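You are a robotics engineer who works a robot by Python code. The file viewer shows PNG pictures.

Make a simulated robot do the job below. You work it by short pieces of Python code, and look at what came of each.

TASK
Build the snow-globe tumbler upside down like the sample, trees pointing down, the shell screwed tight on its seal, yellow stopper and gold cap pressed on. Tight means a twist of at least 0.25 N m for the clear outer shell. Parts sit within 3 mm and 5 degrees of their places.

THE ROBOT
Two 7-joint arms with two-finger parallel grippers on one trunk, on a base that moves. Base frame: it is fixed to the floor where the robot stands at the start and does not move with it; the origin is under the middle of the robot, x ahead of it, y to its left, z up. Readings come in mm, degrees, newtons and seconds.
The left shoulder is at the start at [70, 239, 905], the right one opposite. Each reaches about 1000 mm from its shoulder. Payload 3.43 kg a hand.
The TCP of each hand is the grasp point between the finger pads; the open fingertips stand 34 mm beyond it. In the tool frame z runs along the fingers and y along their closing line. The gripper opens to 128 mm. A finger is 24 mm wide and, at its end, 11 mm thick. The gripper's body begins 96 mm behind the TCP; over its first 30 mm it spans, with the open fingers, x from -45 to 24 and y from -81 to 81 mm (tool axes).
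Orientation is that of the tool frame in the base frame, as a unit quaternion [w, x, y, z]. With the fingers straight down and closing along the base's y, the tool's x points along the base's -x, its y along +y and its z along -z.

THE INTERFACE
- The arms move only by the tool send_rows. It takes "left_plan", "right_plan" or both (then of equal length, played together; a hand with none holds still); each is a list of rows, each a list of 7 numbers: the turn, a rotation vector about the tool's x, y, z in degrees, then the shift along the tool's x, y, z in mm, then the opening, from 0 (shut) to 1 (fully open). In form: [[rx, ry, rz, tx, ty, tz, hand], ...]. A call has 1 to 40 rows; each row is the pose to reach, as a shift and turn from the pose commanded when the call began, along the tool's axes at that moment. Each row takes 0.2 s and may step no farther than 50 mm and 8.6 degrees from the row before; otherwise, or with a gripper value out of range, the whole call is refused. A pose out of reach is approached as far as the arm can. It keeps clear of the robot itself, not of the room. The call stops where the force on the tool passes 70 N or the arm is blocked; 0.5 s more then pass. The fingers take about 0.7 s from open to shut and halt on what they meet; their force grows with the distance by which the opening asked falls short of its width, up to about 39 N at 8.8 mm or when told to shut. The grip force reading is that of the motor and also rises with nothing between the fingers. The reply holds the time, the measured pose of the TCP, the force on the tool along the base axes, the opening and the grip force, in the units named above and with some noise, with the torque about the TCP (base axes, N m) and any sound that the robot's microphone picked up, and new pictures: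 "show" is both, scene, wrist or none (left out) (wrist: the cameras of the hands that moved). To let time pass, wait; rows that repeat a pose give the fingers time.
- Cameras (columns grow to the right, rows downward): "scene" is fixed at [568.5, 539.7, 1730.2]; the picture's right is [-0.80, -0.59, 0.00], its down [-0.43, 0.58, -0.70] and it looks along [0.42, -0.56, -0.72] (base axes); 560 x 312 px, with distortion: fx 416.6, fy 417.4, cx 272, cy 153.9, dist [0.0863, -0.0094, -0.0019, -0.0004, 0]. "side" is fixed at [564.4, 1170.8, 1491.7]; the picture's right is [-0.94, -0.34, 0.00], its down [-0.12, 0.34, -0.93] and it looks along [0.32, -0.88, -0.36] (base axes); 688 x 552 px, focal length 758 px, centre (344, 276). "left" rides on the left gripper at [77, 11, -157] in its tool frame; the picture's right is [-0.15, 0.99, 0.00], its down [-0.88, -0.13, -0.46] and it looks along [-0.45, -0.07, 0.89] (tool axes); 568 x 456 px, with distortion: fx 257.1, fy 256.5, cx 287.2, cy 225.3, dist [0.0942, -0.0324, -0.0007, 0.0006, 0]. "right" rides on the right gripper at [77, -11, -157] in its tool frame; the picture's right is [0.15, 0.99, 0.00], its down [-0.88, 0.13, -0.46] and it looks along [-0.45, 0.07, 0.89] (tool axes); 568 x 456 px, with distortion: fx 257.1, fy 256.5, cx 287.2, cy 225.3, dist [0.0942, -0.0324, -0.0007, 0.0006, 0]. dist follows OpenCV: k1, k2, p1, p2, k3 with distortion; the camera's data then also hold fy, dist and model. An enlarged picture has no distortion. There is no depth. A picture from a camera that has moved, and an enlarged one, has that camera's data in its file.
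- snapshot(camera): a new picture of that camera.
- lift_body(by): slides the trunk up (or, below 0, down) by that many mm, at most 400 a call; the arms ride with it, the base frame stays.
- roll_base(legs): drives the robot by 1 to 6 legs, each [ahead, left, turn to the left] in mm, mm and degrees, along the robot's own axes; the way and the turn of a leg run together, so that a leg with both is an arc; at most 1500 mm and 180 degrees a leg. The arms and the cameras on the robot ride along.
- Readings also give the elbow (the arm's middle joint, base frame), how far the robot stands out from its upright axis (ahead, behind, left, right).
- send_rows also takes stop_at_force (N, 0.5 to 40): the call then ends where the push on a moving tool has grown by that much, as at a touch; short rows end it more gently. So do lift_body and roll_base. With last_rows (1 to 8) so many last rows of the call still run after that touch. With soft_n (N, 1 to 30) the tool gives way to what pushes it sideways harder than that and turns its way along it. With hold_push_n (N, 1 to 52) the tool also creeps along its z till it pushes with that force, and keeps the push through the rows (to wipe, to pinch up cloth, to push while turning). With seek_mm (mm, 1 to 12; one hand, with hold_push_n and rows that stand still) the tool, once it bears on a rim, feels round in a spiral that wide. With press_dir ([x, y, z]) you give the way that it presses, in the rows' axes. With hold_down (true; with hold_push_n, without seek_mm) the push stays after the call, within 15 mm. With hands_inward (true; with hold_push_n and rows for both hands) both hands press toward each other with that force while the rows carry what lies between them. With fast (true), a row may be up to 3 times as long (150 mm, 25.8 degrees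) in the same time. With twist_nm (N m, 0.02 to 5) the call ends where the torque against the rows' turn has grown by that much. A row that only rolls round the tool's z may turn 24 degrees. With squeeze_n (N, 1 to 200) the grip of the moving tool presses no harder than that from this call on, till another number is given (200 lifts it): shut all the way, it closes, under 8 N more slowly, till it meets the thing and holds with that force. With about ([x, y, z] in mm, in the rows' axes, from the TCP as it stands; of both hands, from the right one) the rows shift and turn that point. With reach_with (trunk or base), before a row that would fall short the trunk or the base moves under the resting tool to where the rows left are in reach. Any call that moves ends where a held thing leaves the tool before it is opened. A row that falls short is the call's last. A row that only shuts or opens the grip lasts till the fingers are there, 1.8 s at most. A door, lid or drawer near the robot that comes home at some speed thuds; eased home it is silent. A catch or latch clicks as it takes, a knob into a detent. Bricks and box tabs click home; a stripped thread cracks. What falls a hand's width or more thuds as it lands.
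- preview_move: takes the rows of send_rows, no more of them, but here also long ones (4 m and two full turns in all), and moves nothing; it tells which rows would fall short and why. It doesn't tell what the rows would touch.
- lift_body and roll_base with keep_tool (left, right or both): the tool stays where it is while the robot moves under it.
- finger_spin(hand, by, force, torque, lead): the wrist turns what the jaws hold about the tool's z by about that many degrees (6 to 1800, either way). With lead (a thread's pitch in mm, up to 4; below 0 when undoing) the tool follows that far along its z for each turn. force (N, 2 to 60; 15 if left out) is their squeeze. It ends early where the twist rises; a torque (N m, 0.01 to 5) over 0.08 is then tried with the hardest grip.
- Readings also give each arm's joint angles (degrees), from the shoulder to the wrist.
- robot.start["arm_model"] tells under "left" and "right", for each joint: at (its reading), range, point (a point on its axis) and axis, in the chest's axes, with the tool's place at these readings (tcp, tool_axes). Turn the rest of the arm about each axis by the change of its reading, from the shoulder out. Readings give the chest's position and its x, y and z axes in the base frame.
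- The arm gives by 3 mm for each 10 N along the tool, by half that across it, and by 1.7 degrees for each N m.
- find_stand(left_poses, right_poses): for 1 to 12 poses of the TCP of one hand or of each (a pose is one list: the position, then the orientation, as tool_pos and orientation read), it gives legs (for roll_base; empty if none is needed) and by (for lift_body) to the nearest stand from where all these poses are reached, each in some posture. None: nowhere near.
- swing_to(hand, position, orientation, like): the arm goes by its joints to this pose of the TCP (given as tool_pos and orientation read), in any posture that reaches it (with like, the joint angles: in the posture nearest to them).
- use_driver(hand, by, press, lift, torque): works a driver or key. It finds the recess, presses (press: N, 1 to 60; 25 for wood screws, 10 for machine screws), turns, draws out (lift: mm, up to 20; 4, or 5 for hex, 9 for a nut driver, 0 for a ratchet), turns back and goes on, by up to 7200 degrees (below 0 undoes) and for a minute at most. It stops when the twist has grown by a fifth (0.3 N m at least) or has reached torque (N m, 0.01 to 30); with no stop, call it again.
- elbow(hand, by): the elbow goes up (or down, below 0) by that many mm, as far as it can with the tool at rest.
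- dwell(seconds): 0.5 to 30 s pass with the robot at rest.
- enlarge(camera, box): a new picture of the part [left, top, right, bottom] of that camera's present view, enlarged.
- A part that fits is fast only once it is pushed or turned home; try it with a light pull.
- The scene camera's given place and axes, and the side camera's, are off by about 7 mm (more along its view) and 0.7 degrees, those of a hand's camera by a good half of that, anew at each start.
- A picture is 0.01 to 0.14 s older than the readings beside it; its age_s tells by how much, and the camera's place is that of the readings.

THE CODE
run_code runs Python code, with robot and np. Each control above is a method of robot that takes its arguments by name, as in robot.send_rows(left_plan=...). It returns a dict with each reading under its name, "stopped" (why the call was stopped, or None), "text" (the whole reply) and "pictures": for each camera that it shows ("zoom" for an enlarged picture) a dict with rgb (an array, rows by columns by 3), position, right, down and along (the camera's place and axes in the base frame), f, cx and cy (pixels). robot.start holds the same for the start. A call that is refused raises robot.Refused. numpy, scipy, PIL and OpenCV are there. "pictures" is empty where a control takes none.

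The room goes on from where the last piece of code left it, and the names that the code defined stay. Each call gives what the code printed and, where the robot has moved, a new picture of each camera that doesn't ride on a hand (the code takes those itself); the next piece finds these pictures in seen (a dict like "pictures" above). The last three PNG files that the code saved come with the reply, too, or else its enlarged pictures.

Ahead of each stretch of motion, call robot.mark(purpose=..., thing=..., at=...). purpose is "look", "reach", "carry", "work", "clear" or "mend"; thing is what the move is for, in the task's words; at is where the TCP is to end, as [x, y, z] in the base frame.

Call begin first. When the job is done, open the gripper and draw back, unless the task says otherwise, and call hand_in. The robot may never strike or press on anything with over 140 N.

Request:
begin()

```text
The code runs in /workdir/runs/start0.
clock: 0.0
left_tool_pos: [496.7, 165.0, 1070.6]
left_orientation: [0.0, -0.001, 1.0, -0.001]
left_force: [1.1, 0.1, -0.4]
left_torque: [-0.02, -0.01, -0.02]
left_grip_width: 128.1
left_finger_force: 0.1
left_joint angles: [133.4, 31.5, -89.4, 90.5, -51.0, 111.1, -113.2]
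left_elbow: [348.5, 438.8, 1170.5]
right_tool_pos: [522.5, -299.5, 1201.1]
right_orientation: [0.0, 0.0, 1.0, 0.0]
right_force: [0.3, -0.3, 0.2]
right_torque: [0.01, 0.0, -0.01]
right_grip_width: 127.9
right_finger_force: 0.1
right_joint angles: [155.4, -15.9, 127.2, 59.1, 31.9, 113.6, 145.6]
right_elbow: [263.3, -144.8, 1277.3]
trunk travel left (down, up): [-385.0, 555.0]
robot x, y, heading: [-1.4, -2.0, 0.1]
stands out: [579.0, 299.0, 508.0, 381.0]
chest position: [4.1, 0.9, 906.4]
chest axes: [[1.0, 0.0, -0.0035], [0.0, 1.0, -0.0006], [0.0035, 0.0006, 1.0]]
at 0 s; pictures: scene, side
```

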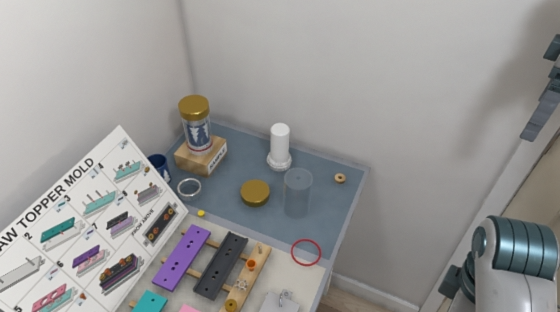

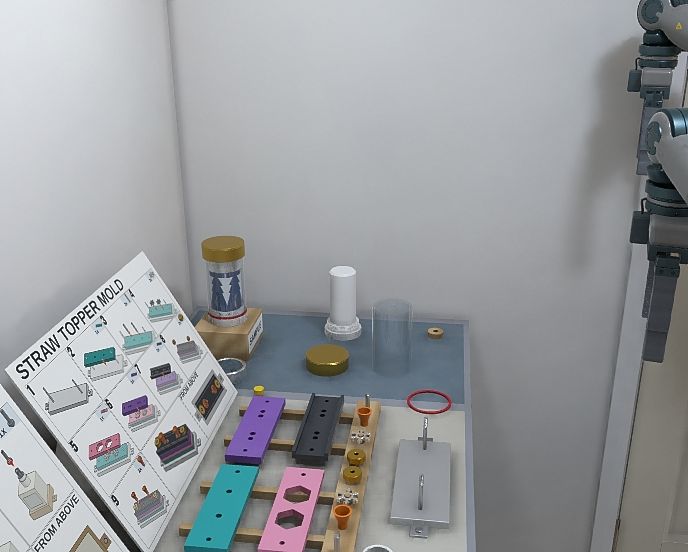

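```python
from PIL import Image
import json
print(robot.start.keys())
def sv(p,name):
    Image.fromarray(p['rgb']).save(name)
r=robot.enlarge(camera='scene',box=[130,80,380,280]); z1=r['pictures']['zoom']; sv(z1,'a.png')
print({k:v for k,v in z1.items() if k!='rgb'}, z1['rgb'].shape)
r=robot.enlarge(camera='side',box=[180,220,480,440]); z2=r['pictures']['zoom']; sv(z2,'b.png')
print({k:v for k,v in z2.items() if k!='rgb'}, z2['rgb'].shape)
print(robot.start['arm_model'])
```

```text
dict_keys(['stopped', 'text', 'clock', 'left_tool_pos', 'left_orientation', 'left_force', 'left_torque', 'left_grip_width', 'left_finger_force', 'left_joint angles', 'left_elbow', 'right_tool_pos', 'right_orientation', 'right_force', 'right_torque', 'right_grip_width', 'right_finger_force', 'right_joint angles', 'right_elbow', 'trunk travel left (down, up)', 'robot x, y, heading', 'stands out', 'chest position', 'chest axes', 'pictures', 'arm_model'])
{'position': array([ 568.5,  539.7, 1730.2]), 'right': array([-0.804 , -0.5946,  0.    ]), 'down': array([-0.4254,  0.5753, -0.6986]), 'along': array([ 0.4154, -0.5617, -0.7155]), 'f': 654.2, 'cx': 305.9, 'cy': 115.2, 'age_s': 0.023} (312, 560, 3)
{'position': array([ 564.4, 1170.8, 1491.7]), 'right': array([-0.9409, -0.3388,  0.    ]), 'down': array([-0.123 ,  0.3417, -0.9317]), 'along': array([ 0.3156, -0.8766, -0.3632]), 'f': 1739.0, 'cx': 376.1, 'cy': 152.2, 'age_s': 0.042} (552, 688, 3)
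{'left': {'at': [133.43, 31.52, -89.43, 90.46, -50.98, 111.1, -113.24], 'range': [[-66.0, 170.0], [-23.0, 147.0], [-147.0, 147.0], [2.0, 144.0], [-164.0, 164.0], [-115.0, 115.0], [-172.0, 172.0]], 'point': [[66.8, 162.8, 0.7], [66.8, 238.9, 0.7], [146.1, 306.1, 76.4], [343.3, 434.9, 264.9], [403.0, 359.4, 323.2], [486.9, 163.3, 406.2], [487.3, 163.3, 351.2]], 'axis': [[0.0, -1.0, -0.0006], [-0.69, -0.0004, 0.7238], [-0.617, -0.5224, -0.5886], [0.6937, -0.008, -0.7202], [-0.3665, 0.8568, -0.3626], [0.9185, 0.3955, 0.0061], [-0.0067, 0.0001, 1.0]], 'slides': [False, False, False, False, False, False, False], 'tcp': [488.5, 163.3, 170.2], 'tool_axes': [[-1.0, -0.0009, -0.0067], [-0.0009, 1.0, -0.0001], [0.0067, -0.0001, -1.0]]}, 'right': {'at': [155.42, -15.87, 127.16, 59.14, 31.85, 113.64, 145.56], 'range': [[-66.0, 170.0], [-23.0, 147.0], [-147.0, 147.0], [2.0, 144.0], [-164.0, 164.0], [-115.0, 115.0], [-172.0, 172.0]], 'point': [[66.8, -163.8, 0.5], [66.8, -240.0, 0.5], [117.9, -204.9, 113.1], [257.8, -148.0, 374.2], [339.3, -183.3, 443.3], [511.7, -301.9, 536.1], [512.0, -301.9, 481.1]], 'axis': [[0.0, -1.0, -0.0006], [0.9109, 0.0002, -0.4127], [0.397, 0.273, 0.8763], [0.6577, 0.5813, -0.479], [0.7531, -0.518, 0.4055], [0.5653, 0.8249, 0.0039], [0.0063, 0.0005, -1.0]], 'slides': [False, False, False, False, False, False, False], 'tcp': [513.2, -301.8, 300.1], 'tool_axes': [[-1.0, -0.0003, -0.0063], [-0.0003, 1.0, 0.0005], [0.0063, 0.0005, -1.0]]}}
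at 0 s; pictures: a.png, b.png
```

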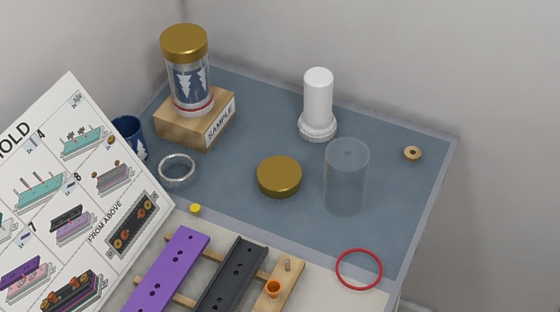

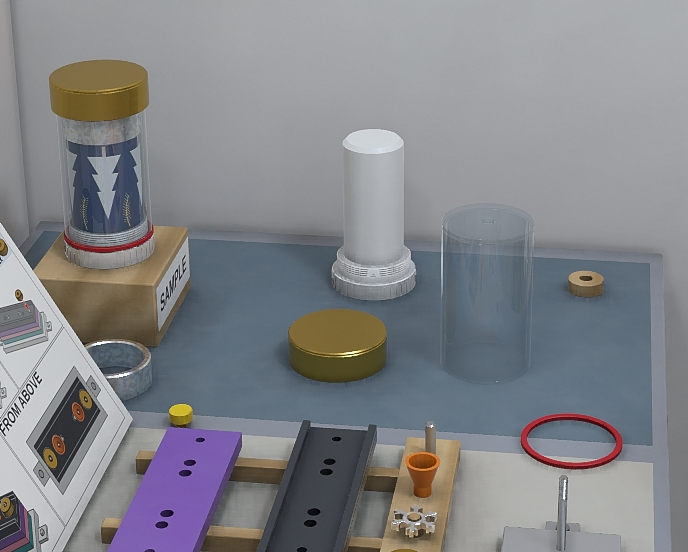

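```python
def zoom(cam,box,name):
    r=robot.enlarge(camera=cam,box=box); z=r['pictures']['zoom']; sv(z,name); return z
zs1=zoom('side',[170,228,290,348],'a.png')
zs2=zoom('side',[305,255,425,385],'b.png')
zs3=zoom('scene',[135,135,225,225],'c.png')
```

```text
at 0 s; pictures: a.png, b.png, c.png
```

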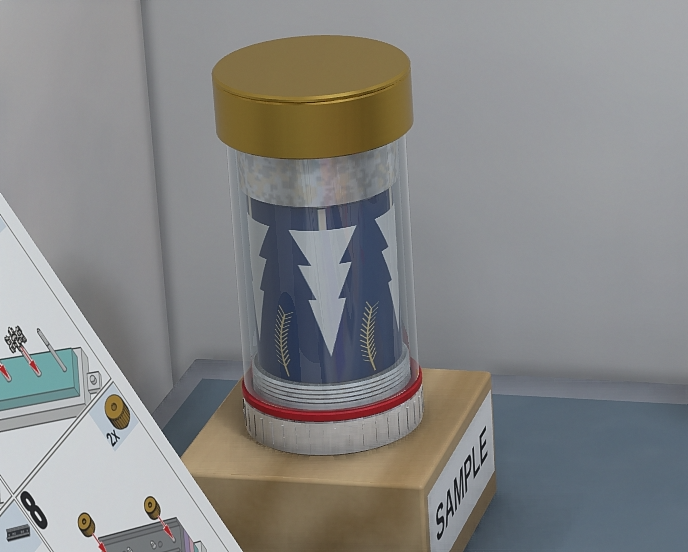

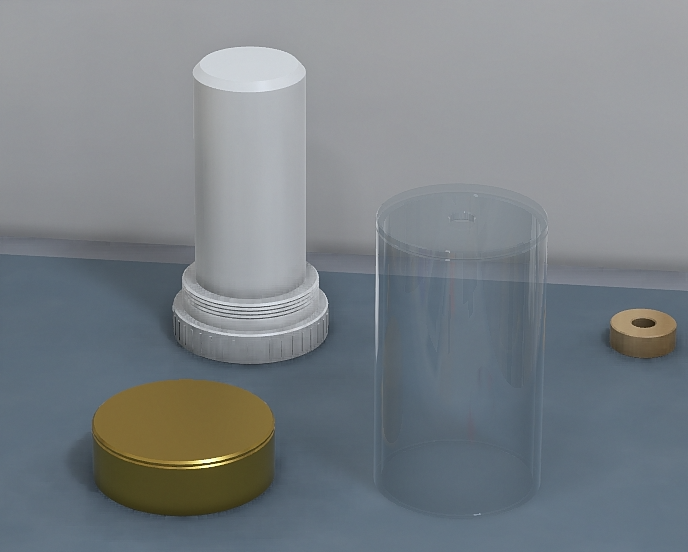

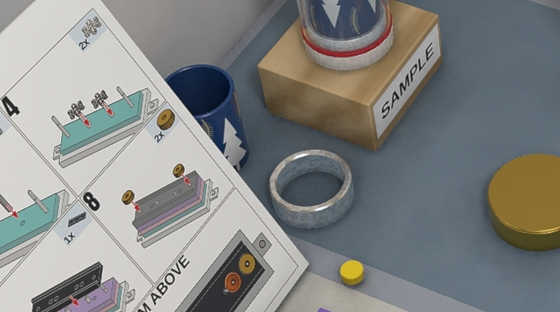

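```python
za=zoom('scene',[130,148,200,188],'a.png')
zb=zoom('side',[215,350,295,414],'b.png')
zc=zoom('scene',[160,88,250,178],'c.png')
```

```text
at 0 s; pictures: a.png, b.png, c.png
```

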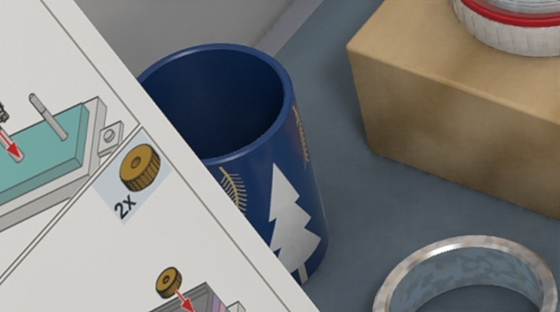

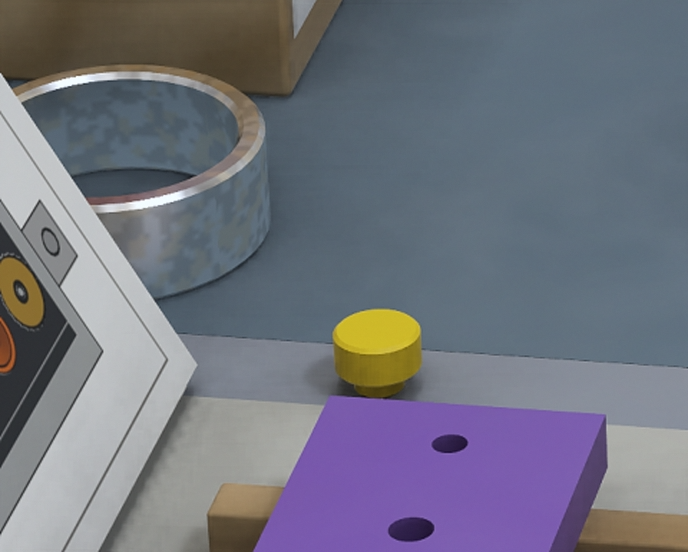

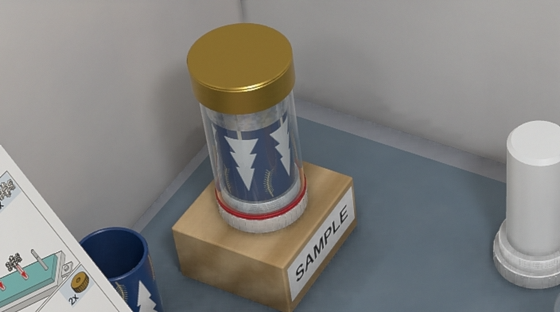

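```python
pl=robot.snapshot(camera='left')['pictures']['left']; sv(pl,'a.png')
pr=robot.snapshot(camera='right')['pictures']['right']; sv(pr,'b.png')
zd=zoom('scene',[170,190,250,235],'c.png')
```

```text
at 0 s; pictures: a.png, b.png, c.png
```

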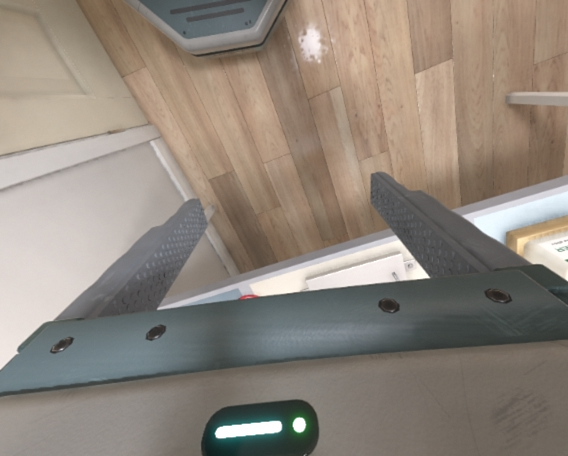

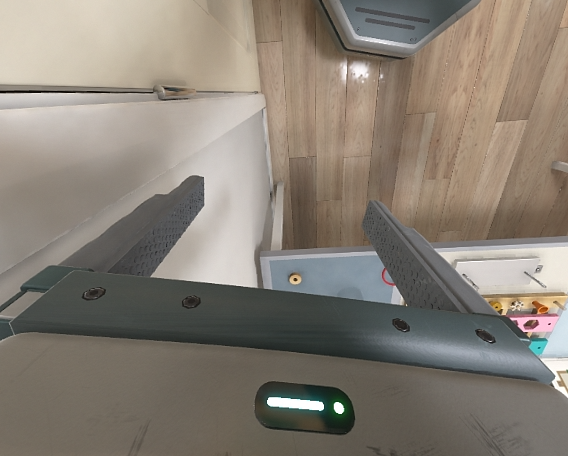

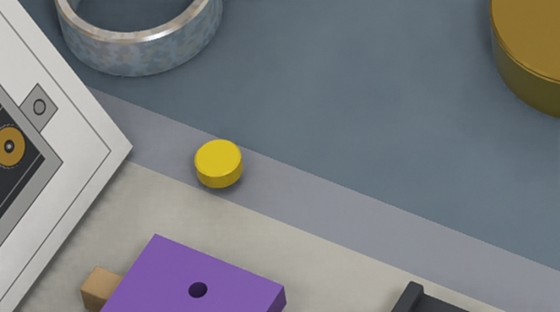

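```python
import cv2
from scipy.spatial.transform import Rotation as Rot
from scipy.optimize import least_squares
def camR(p): return np.array([p['right'],p['down'],p['along']],float)
def Kof(p): return np.array([[p['f'],0,p['cx']],[0,p.get('fy',p['f']),p['cy']],[0,0,1.]])
def ray(p,u,v):
    if p.get('dist') is not None:
        x,y=cv2.undistortPoints(np.array([[[u,v]]],float),Kof(p),np.array(p['dist'],float))[0,0]
    else:
        x,y=(u-p['cx'])/p['f'],(v-p['cy'])/p.get('fy',p['f'])
    d=camR(p).T@np.array([x,y,1.]); return np.array(p['position'],float),d/np.linalg.norm(d)
def proj(p,P):
    P=np.atleast_2d(np.array(P,float)); c=(P-np.array(p['position']))@camR(p).T
    d=np.array(p['dist'],float) if p.get('dist') is not None else np.zeros(5)
    return cv2.projectPoints(c.reshape(-1,1,3),np.zeros(3),np.zeros(3),Kof(p),d)[0].reshape(-1,2)
def tri(*obs):
    A=np.zeros((3,3));b=np.zeros(3);rs=[]
    for p,u,v in obs:
        o,d=ray(p,u,v);M=np.eye(3)-np.outer(d,d);A+=M;b+=M@o;rs.append((o,M))
    X=np.linalg.solve(A,b)
    return X.round(1),[round(float(np.linalg.norm(M@(X-o))),1) for o,M in rs]
def onz(p,u,v,z):
    o,d=ray(p,u,v);return (o+d*(z-o[2])/d[2]).round(1)
print({k:v for k,v in pr.items() if k!='rgb'})
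print('cup top',tri((z1,318,76),(z2,373,139)))
print('shell hole',tri((z1,347,153),(z2,488,221)))
print('cap top',tri((z1,279,172),(z2,337,331)))
print('wood',tri((z1,412,151),(z2,586,278)))
print('seal',tri((z1,359,269),(z2,571,440)))
print('stopper top',tri((z1,195,207),(z2,181,409)))
print('ring top',tri((z1,177,167),(z2,114,357)))
print('sample top',tri((z1,184,37),(z2,98,76)))
print('table corner',tri((z1,459,136),(z2,663,254)))
sv(robot.start['pictures']['scene'],'s0.png')
Image.fromarray(robot.start['pictures']['scene']['rgb']).resize((1680,936),Image.LANCZOS).save('a.png')
Image.fromarray(pr['rgb']).resize((1136,912),Image.LANCZOS).save('b.png')
```

```text
{'position': array([ 444.2, -312.5, 1360.8]), 'right': array([-1.471e-01,  9.891e-01, -9.000e-04]), 'down': array([0.881 , 0.1315, 0.4544]), 'along': array([ 0.4496,  0.066 , -0.8908]), 'f': 257.1, 'cx': 287.2, 'cy': 225.3, 'fy': 256.5, 'dist': array([ 0.0942, -0.0324, -0.0007,  0.0006,  0.    ]), 'model': 'radial', 'age_s': 0.029}
cup top (array([1051. , -156.8,  955.9]), [6.2, 6.2])
shell hole (array([916. , -49.4, 942. ]), [6.8, 6.8])
cap top (array([1033.4,  -19.1,  838.9]), [6.8, 6.8])
wood (array([ 871.9, -208.6,  828.5]), [9.3, 9.3])
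seal (array([820.7,  46.4, 815.1]), [7.7, 7.7])
stopper top (array([1109.4,  116.6,  824. ]), [6.2, 6.2])
ring top (array([1187.4,   77.3,  835.8]), [6.6, 6.6])
sample top (array([1247.1,  -35.9, 1029. ]), [3.7, 3.7])
table corner (array([ 821.5, -300.9,  820. ]), [10.3, 10.3])
at 0 s; pictures: s0.png, a.png, b.png
```

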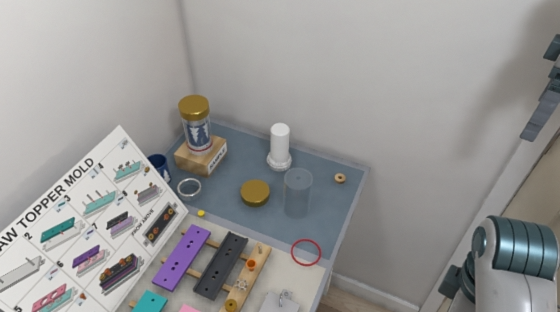

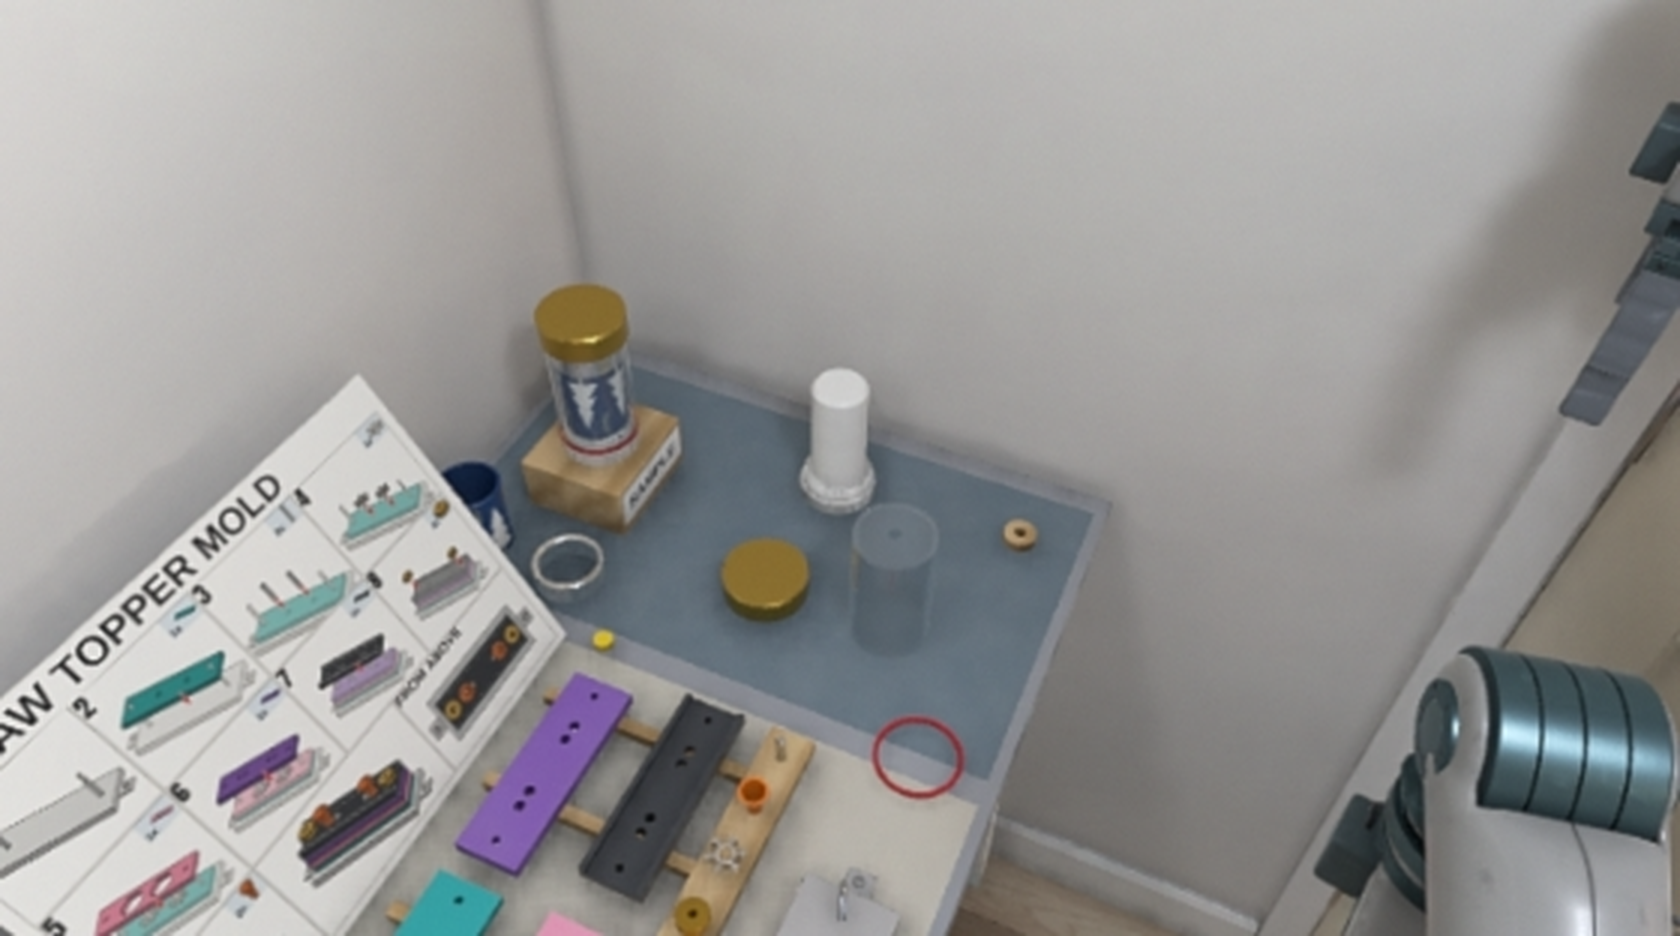

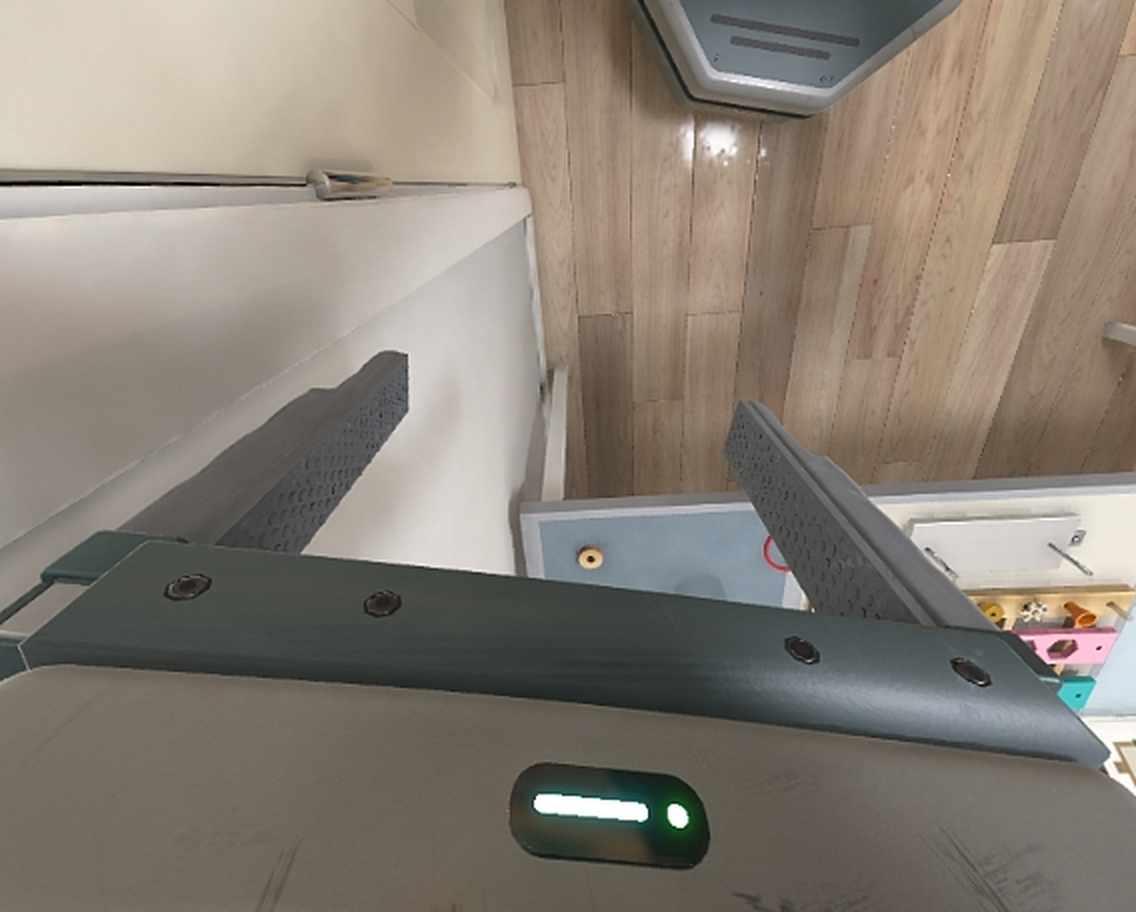

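```python
S0=robot.start['pictures']['scene'];D0=robot.start['pictures']['side']
print('poster top corner',tri((S0,358/3-.33,375/3-.33),(D0,143,251)))
print('poster bottom corner',tri((S0,566/3-.33,635/3-.33),(D0,237,394)))
zt=812
for n,(u,v) in dict(corner=(1112,502),front=(948,930),backc=(605,345),back=(470,460),sleevebot=(488,535)).items():
    print(n,onz(S0,u/3-.33,v/3-.33,zt))
for n,(u,v) in dict(corner=(469,320),front=(474,550),backc=(198,306)).items():
    print(n,onz(D0,u,v,zt))
for n,(u,v) in dict(corner=(521,513),front=(1130,486),wood=(590,558)).items():
    print(n,onz(pr,u/2-.25,v/2-.25,zt))
for n,(u,v) in dict(wall1=(530,215),wall2=(545,380),door=(505,5),leg=(560,368),leg2=(1105,330)).items():
    print(n,onz(pr,u/2-.25,v/2-.25,0))
for n,(u,v) in dict(wall1=(995,850),wall2=(1225,930)).items():
    print(n,onz(S0,u/3-.33,v/3-.33,0))
print('wood',tri((z1,412,151),(z2,586,278),(pr,295,279)))
print('room corner',[tri((S0,190,70),(D0,u,v)) for u,v in [(183,220),(186,250),(188,280)]])
for z in (880,890,900,910): print(z,onz(za,213,103,z))
ze=zoom('side',[560,0,688,380],'a.png')
zf=zoom('scene',[490,20,560,150],'b.png')
zg=zoom('right',[240,220,568,400],'c.png')
```

```text
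poster top corner (array([1288.3,  160.4, 1072.9]), [3.9, 3.9])
poster bottom corner (array([1148. ,  127.3,  810.4]), [6.5, 6.5])
corner [ 833.9 -311.2  812. ]
front [733.4 152.2 812. ]
backc [1403.3 -187.7  812. ]
back [1388.8   26.8  812. ]
sleevebot [1299.1   86.4  812. ]
corner [ 814.2 -315.8  812. ]
front [671.1 382.9 812. ]
backc [1400.1 -184.7  812. ]
corner [ 819.1 -326.7  812. ]
front [671.6 373.3 812. ]
wood [ 877.1 -228.3  812. ]
wall1 [ 524.2 -409.7    0. ]
wall2 [ 924.1 -326.2    0. ]
door [ 165.1 -496.3    0. ]
leg [ 883.9 -289.7    0. ]
leg2 [ 597.7 1052.9    0. ]
wall1 [ 887.1 -333.2    0. ]
wall2 [ 571.1 -424.     0. ]
wood (array([ 876.4, -225.9,  815.5]), [11.0, 9.7, 2.3])
room corner [(array([1395.8, -157.6, 1016. ]), [8.8, 8.8]), (array([1460.8, -231.9,  930.8]), [13.2, 13.2]), (array([1528.2, -306.9,  839.3]), [37.7, 37.7])]
880 [1303.7   86.5  880. ]
890 [1295.1   91.8  890. ]
900 [1286.4   97.2  900. ]
910 [1277.8  102.5  910. ]
at 0 s; pictures: a.png, b.png, c.png
```

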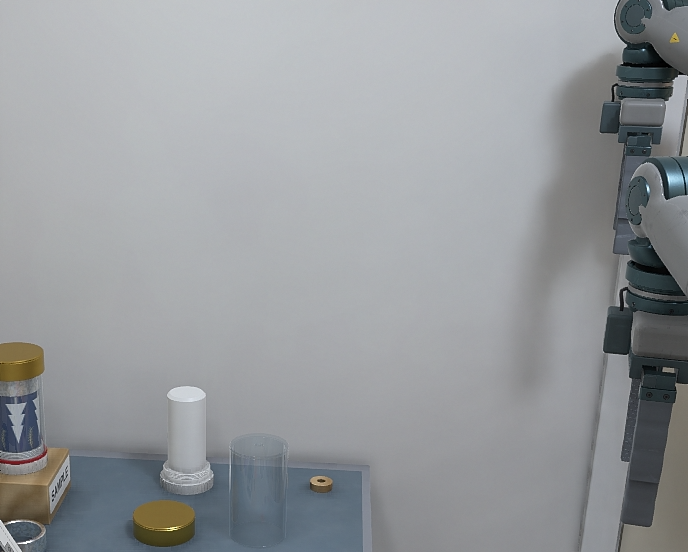

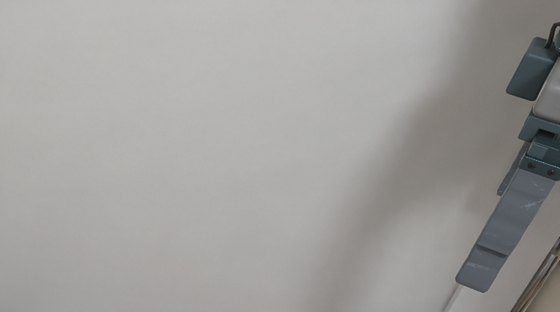

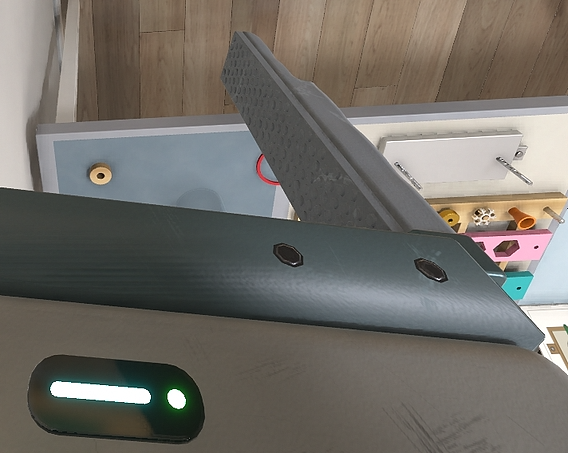

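```python
CAM={'scene':S0,'side':D0}
def zoomat(cam,P,mag=6,name=None,up=1):
    p=CAM[cam];H,W=p['rgb'].shape[:2];u,v=proj(p,P)[0];w,h=W/mag,H/mag
    l=min(max(u-w/2,0),W-w);t=min(max(v-h/2,0),H-h)
    z=robot.enlarge(camera=cam,box=[float(l),float(t),float(l+w),float(t+h)])['pictures']['zoom'];z['cam']=cam
    if name: show(z,name,up)
    return z
def show(z,name,up=2,pts=None,grid=True,crop=None):
    im=z['rgb'];l=t=0
    if crop: l,t,r_,b_=crop; im=im[t:b_,l:r_]
    im=cv2.resize(np.ascontiguousarray(im),None,fx=up,fy=up,interpolation=cv2.INTER_CUBIC)
    if pts is not None:
        for q,c in pts:
            for u,v in np.atleast_2d(q):
                if abs(u)<5000 and abs(v)<5000: cv2.circle(im,(int(round(((u-l+.5)*up-.5)*16)),int(round(((v-t+.5)*up-.5)*16))),16,c,-1,cv2.LINE_AA,4)
    Image.fromarray(im).save(name)
A1=zoomat('scene',[1200,30,860],4,'a.png',2)
A2=zoomat('side',[1200,30,860],5,'b.png',2)
A3=zoomat('side',[497,165,1100],4,'c.png',2)
```

```text
at 0 s; pictures: a.png, b.png, c.png
```

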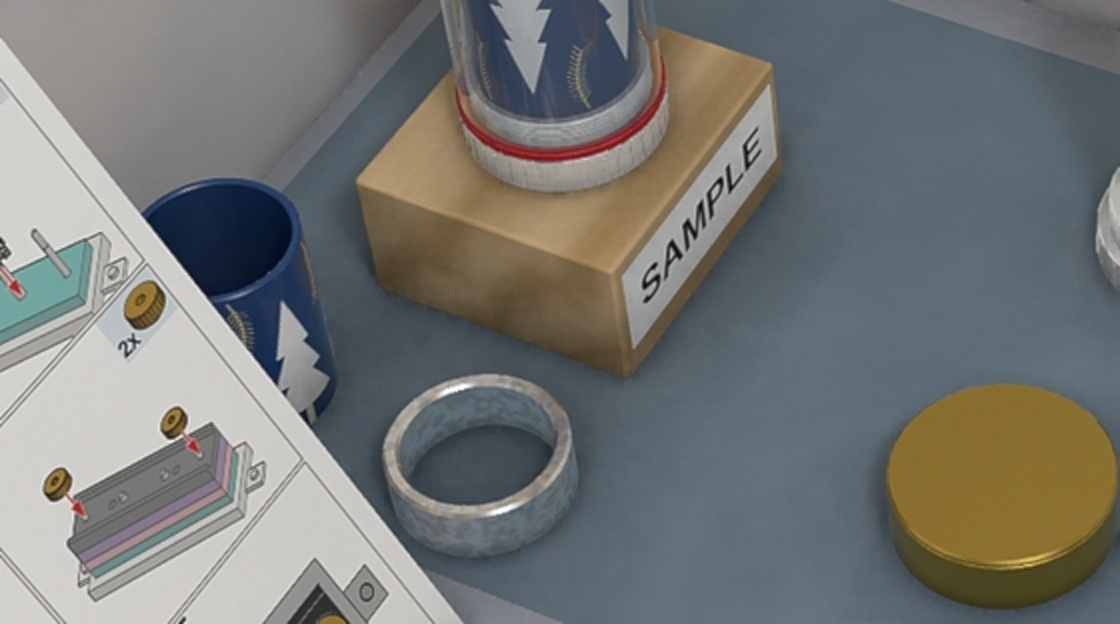

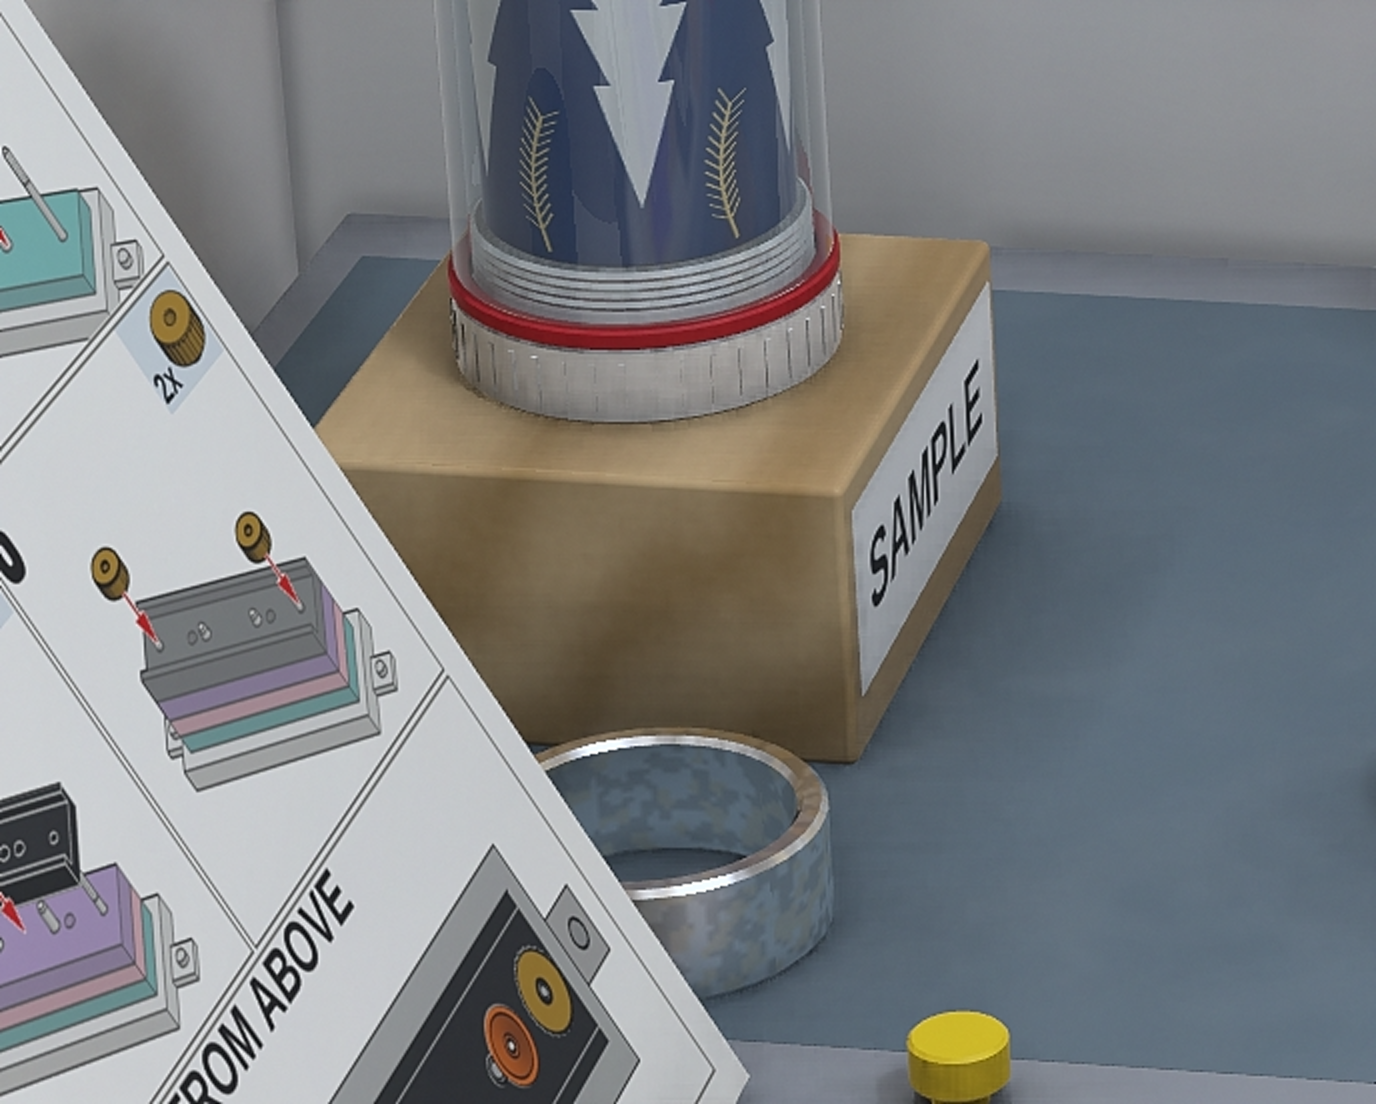

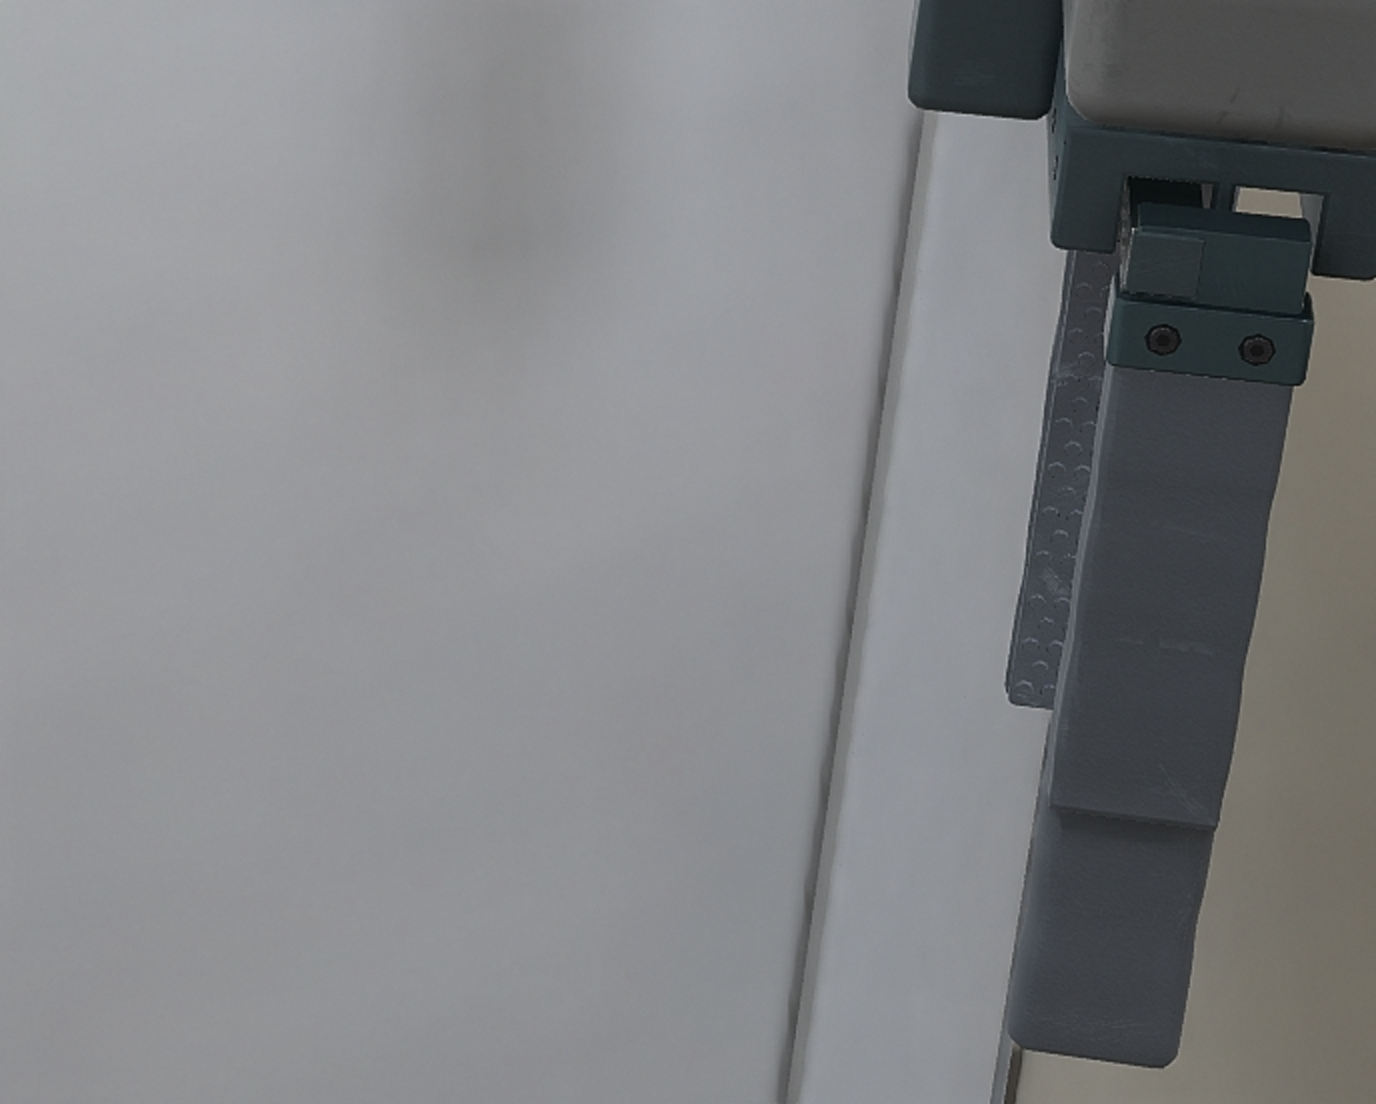

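```python
B1=zoomat('scene',[950,230,830],2.8,'a.png',2)
B2=zoomat('side',[900,230,830],2.4,'b.png',2)
B3=robot.enlarge(camera='right',box=[440,230,568,350])['pictures']['zoom'];B3['cam']='right';show(B3,'c.png',2)
```

```text
at 0 s; pictures: a.png, b.png, c.png
```

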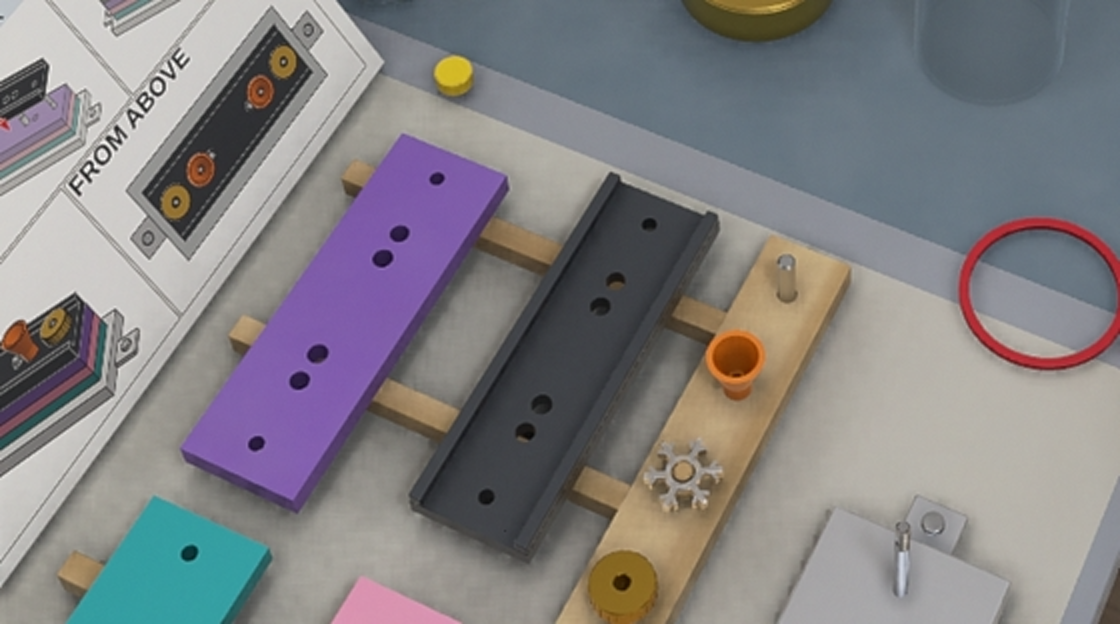

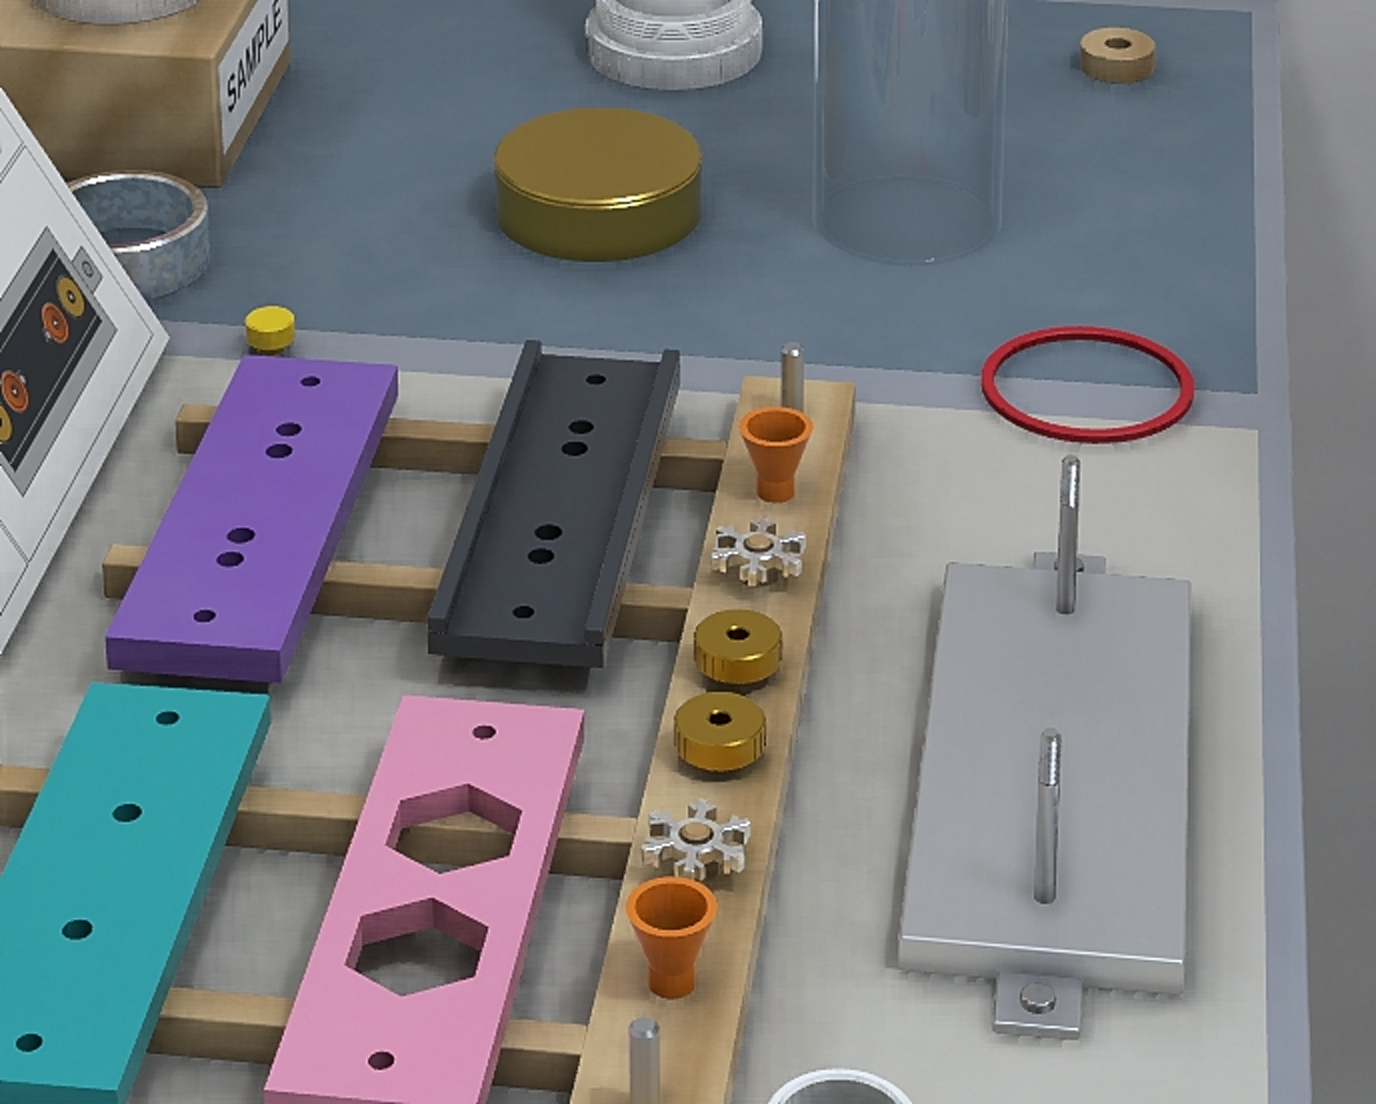

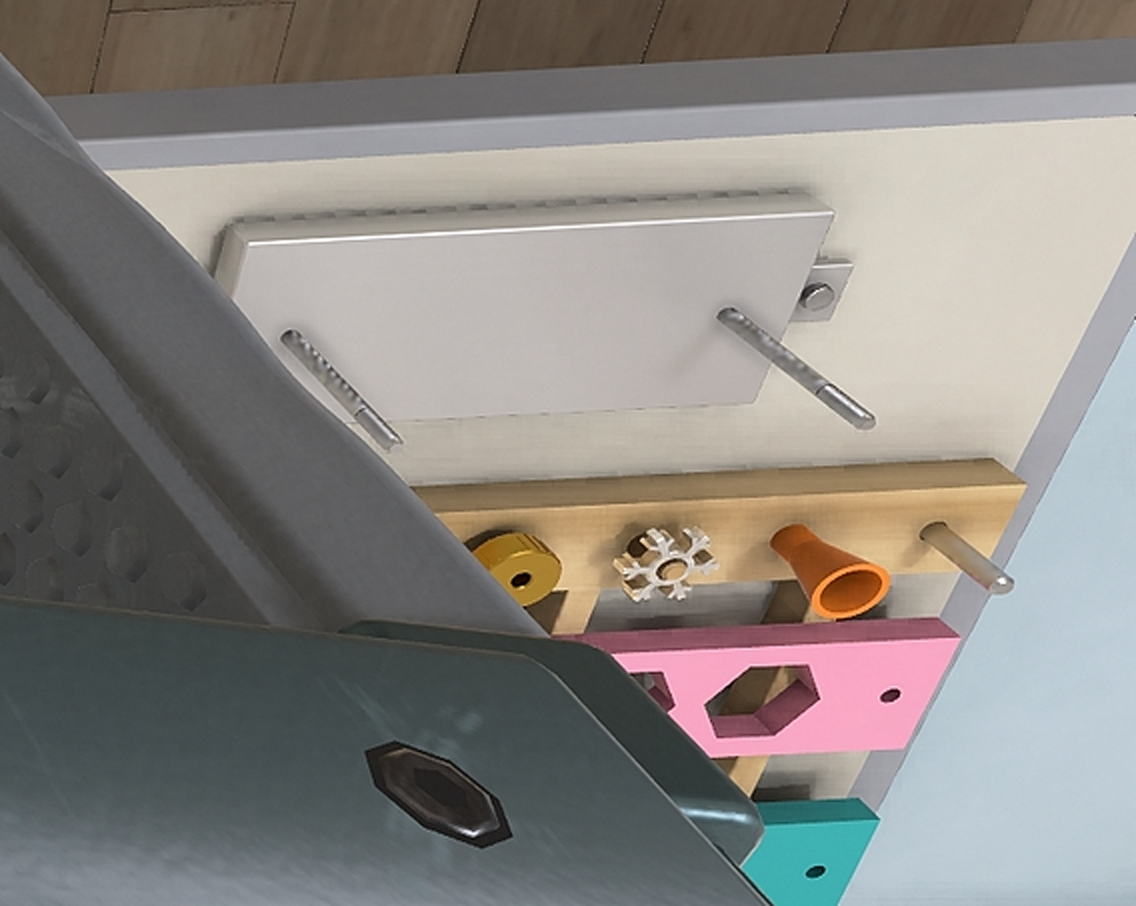

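```python
C1=zoomat('scene',[920,-170,860],4,'a.png',2)
C2=zoomat('side',[920,-170,870],4,'b.png',2)
C3=robot.enlarge(camera='right',box=[245,215,405,320])['pictures']['zoom'];C3['cam']='right';show(C3,'c.png',2)
```

```text
at 0 s; pictures: a.png, b.png, c.png
```

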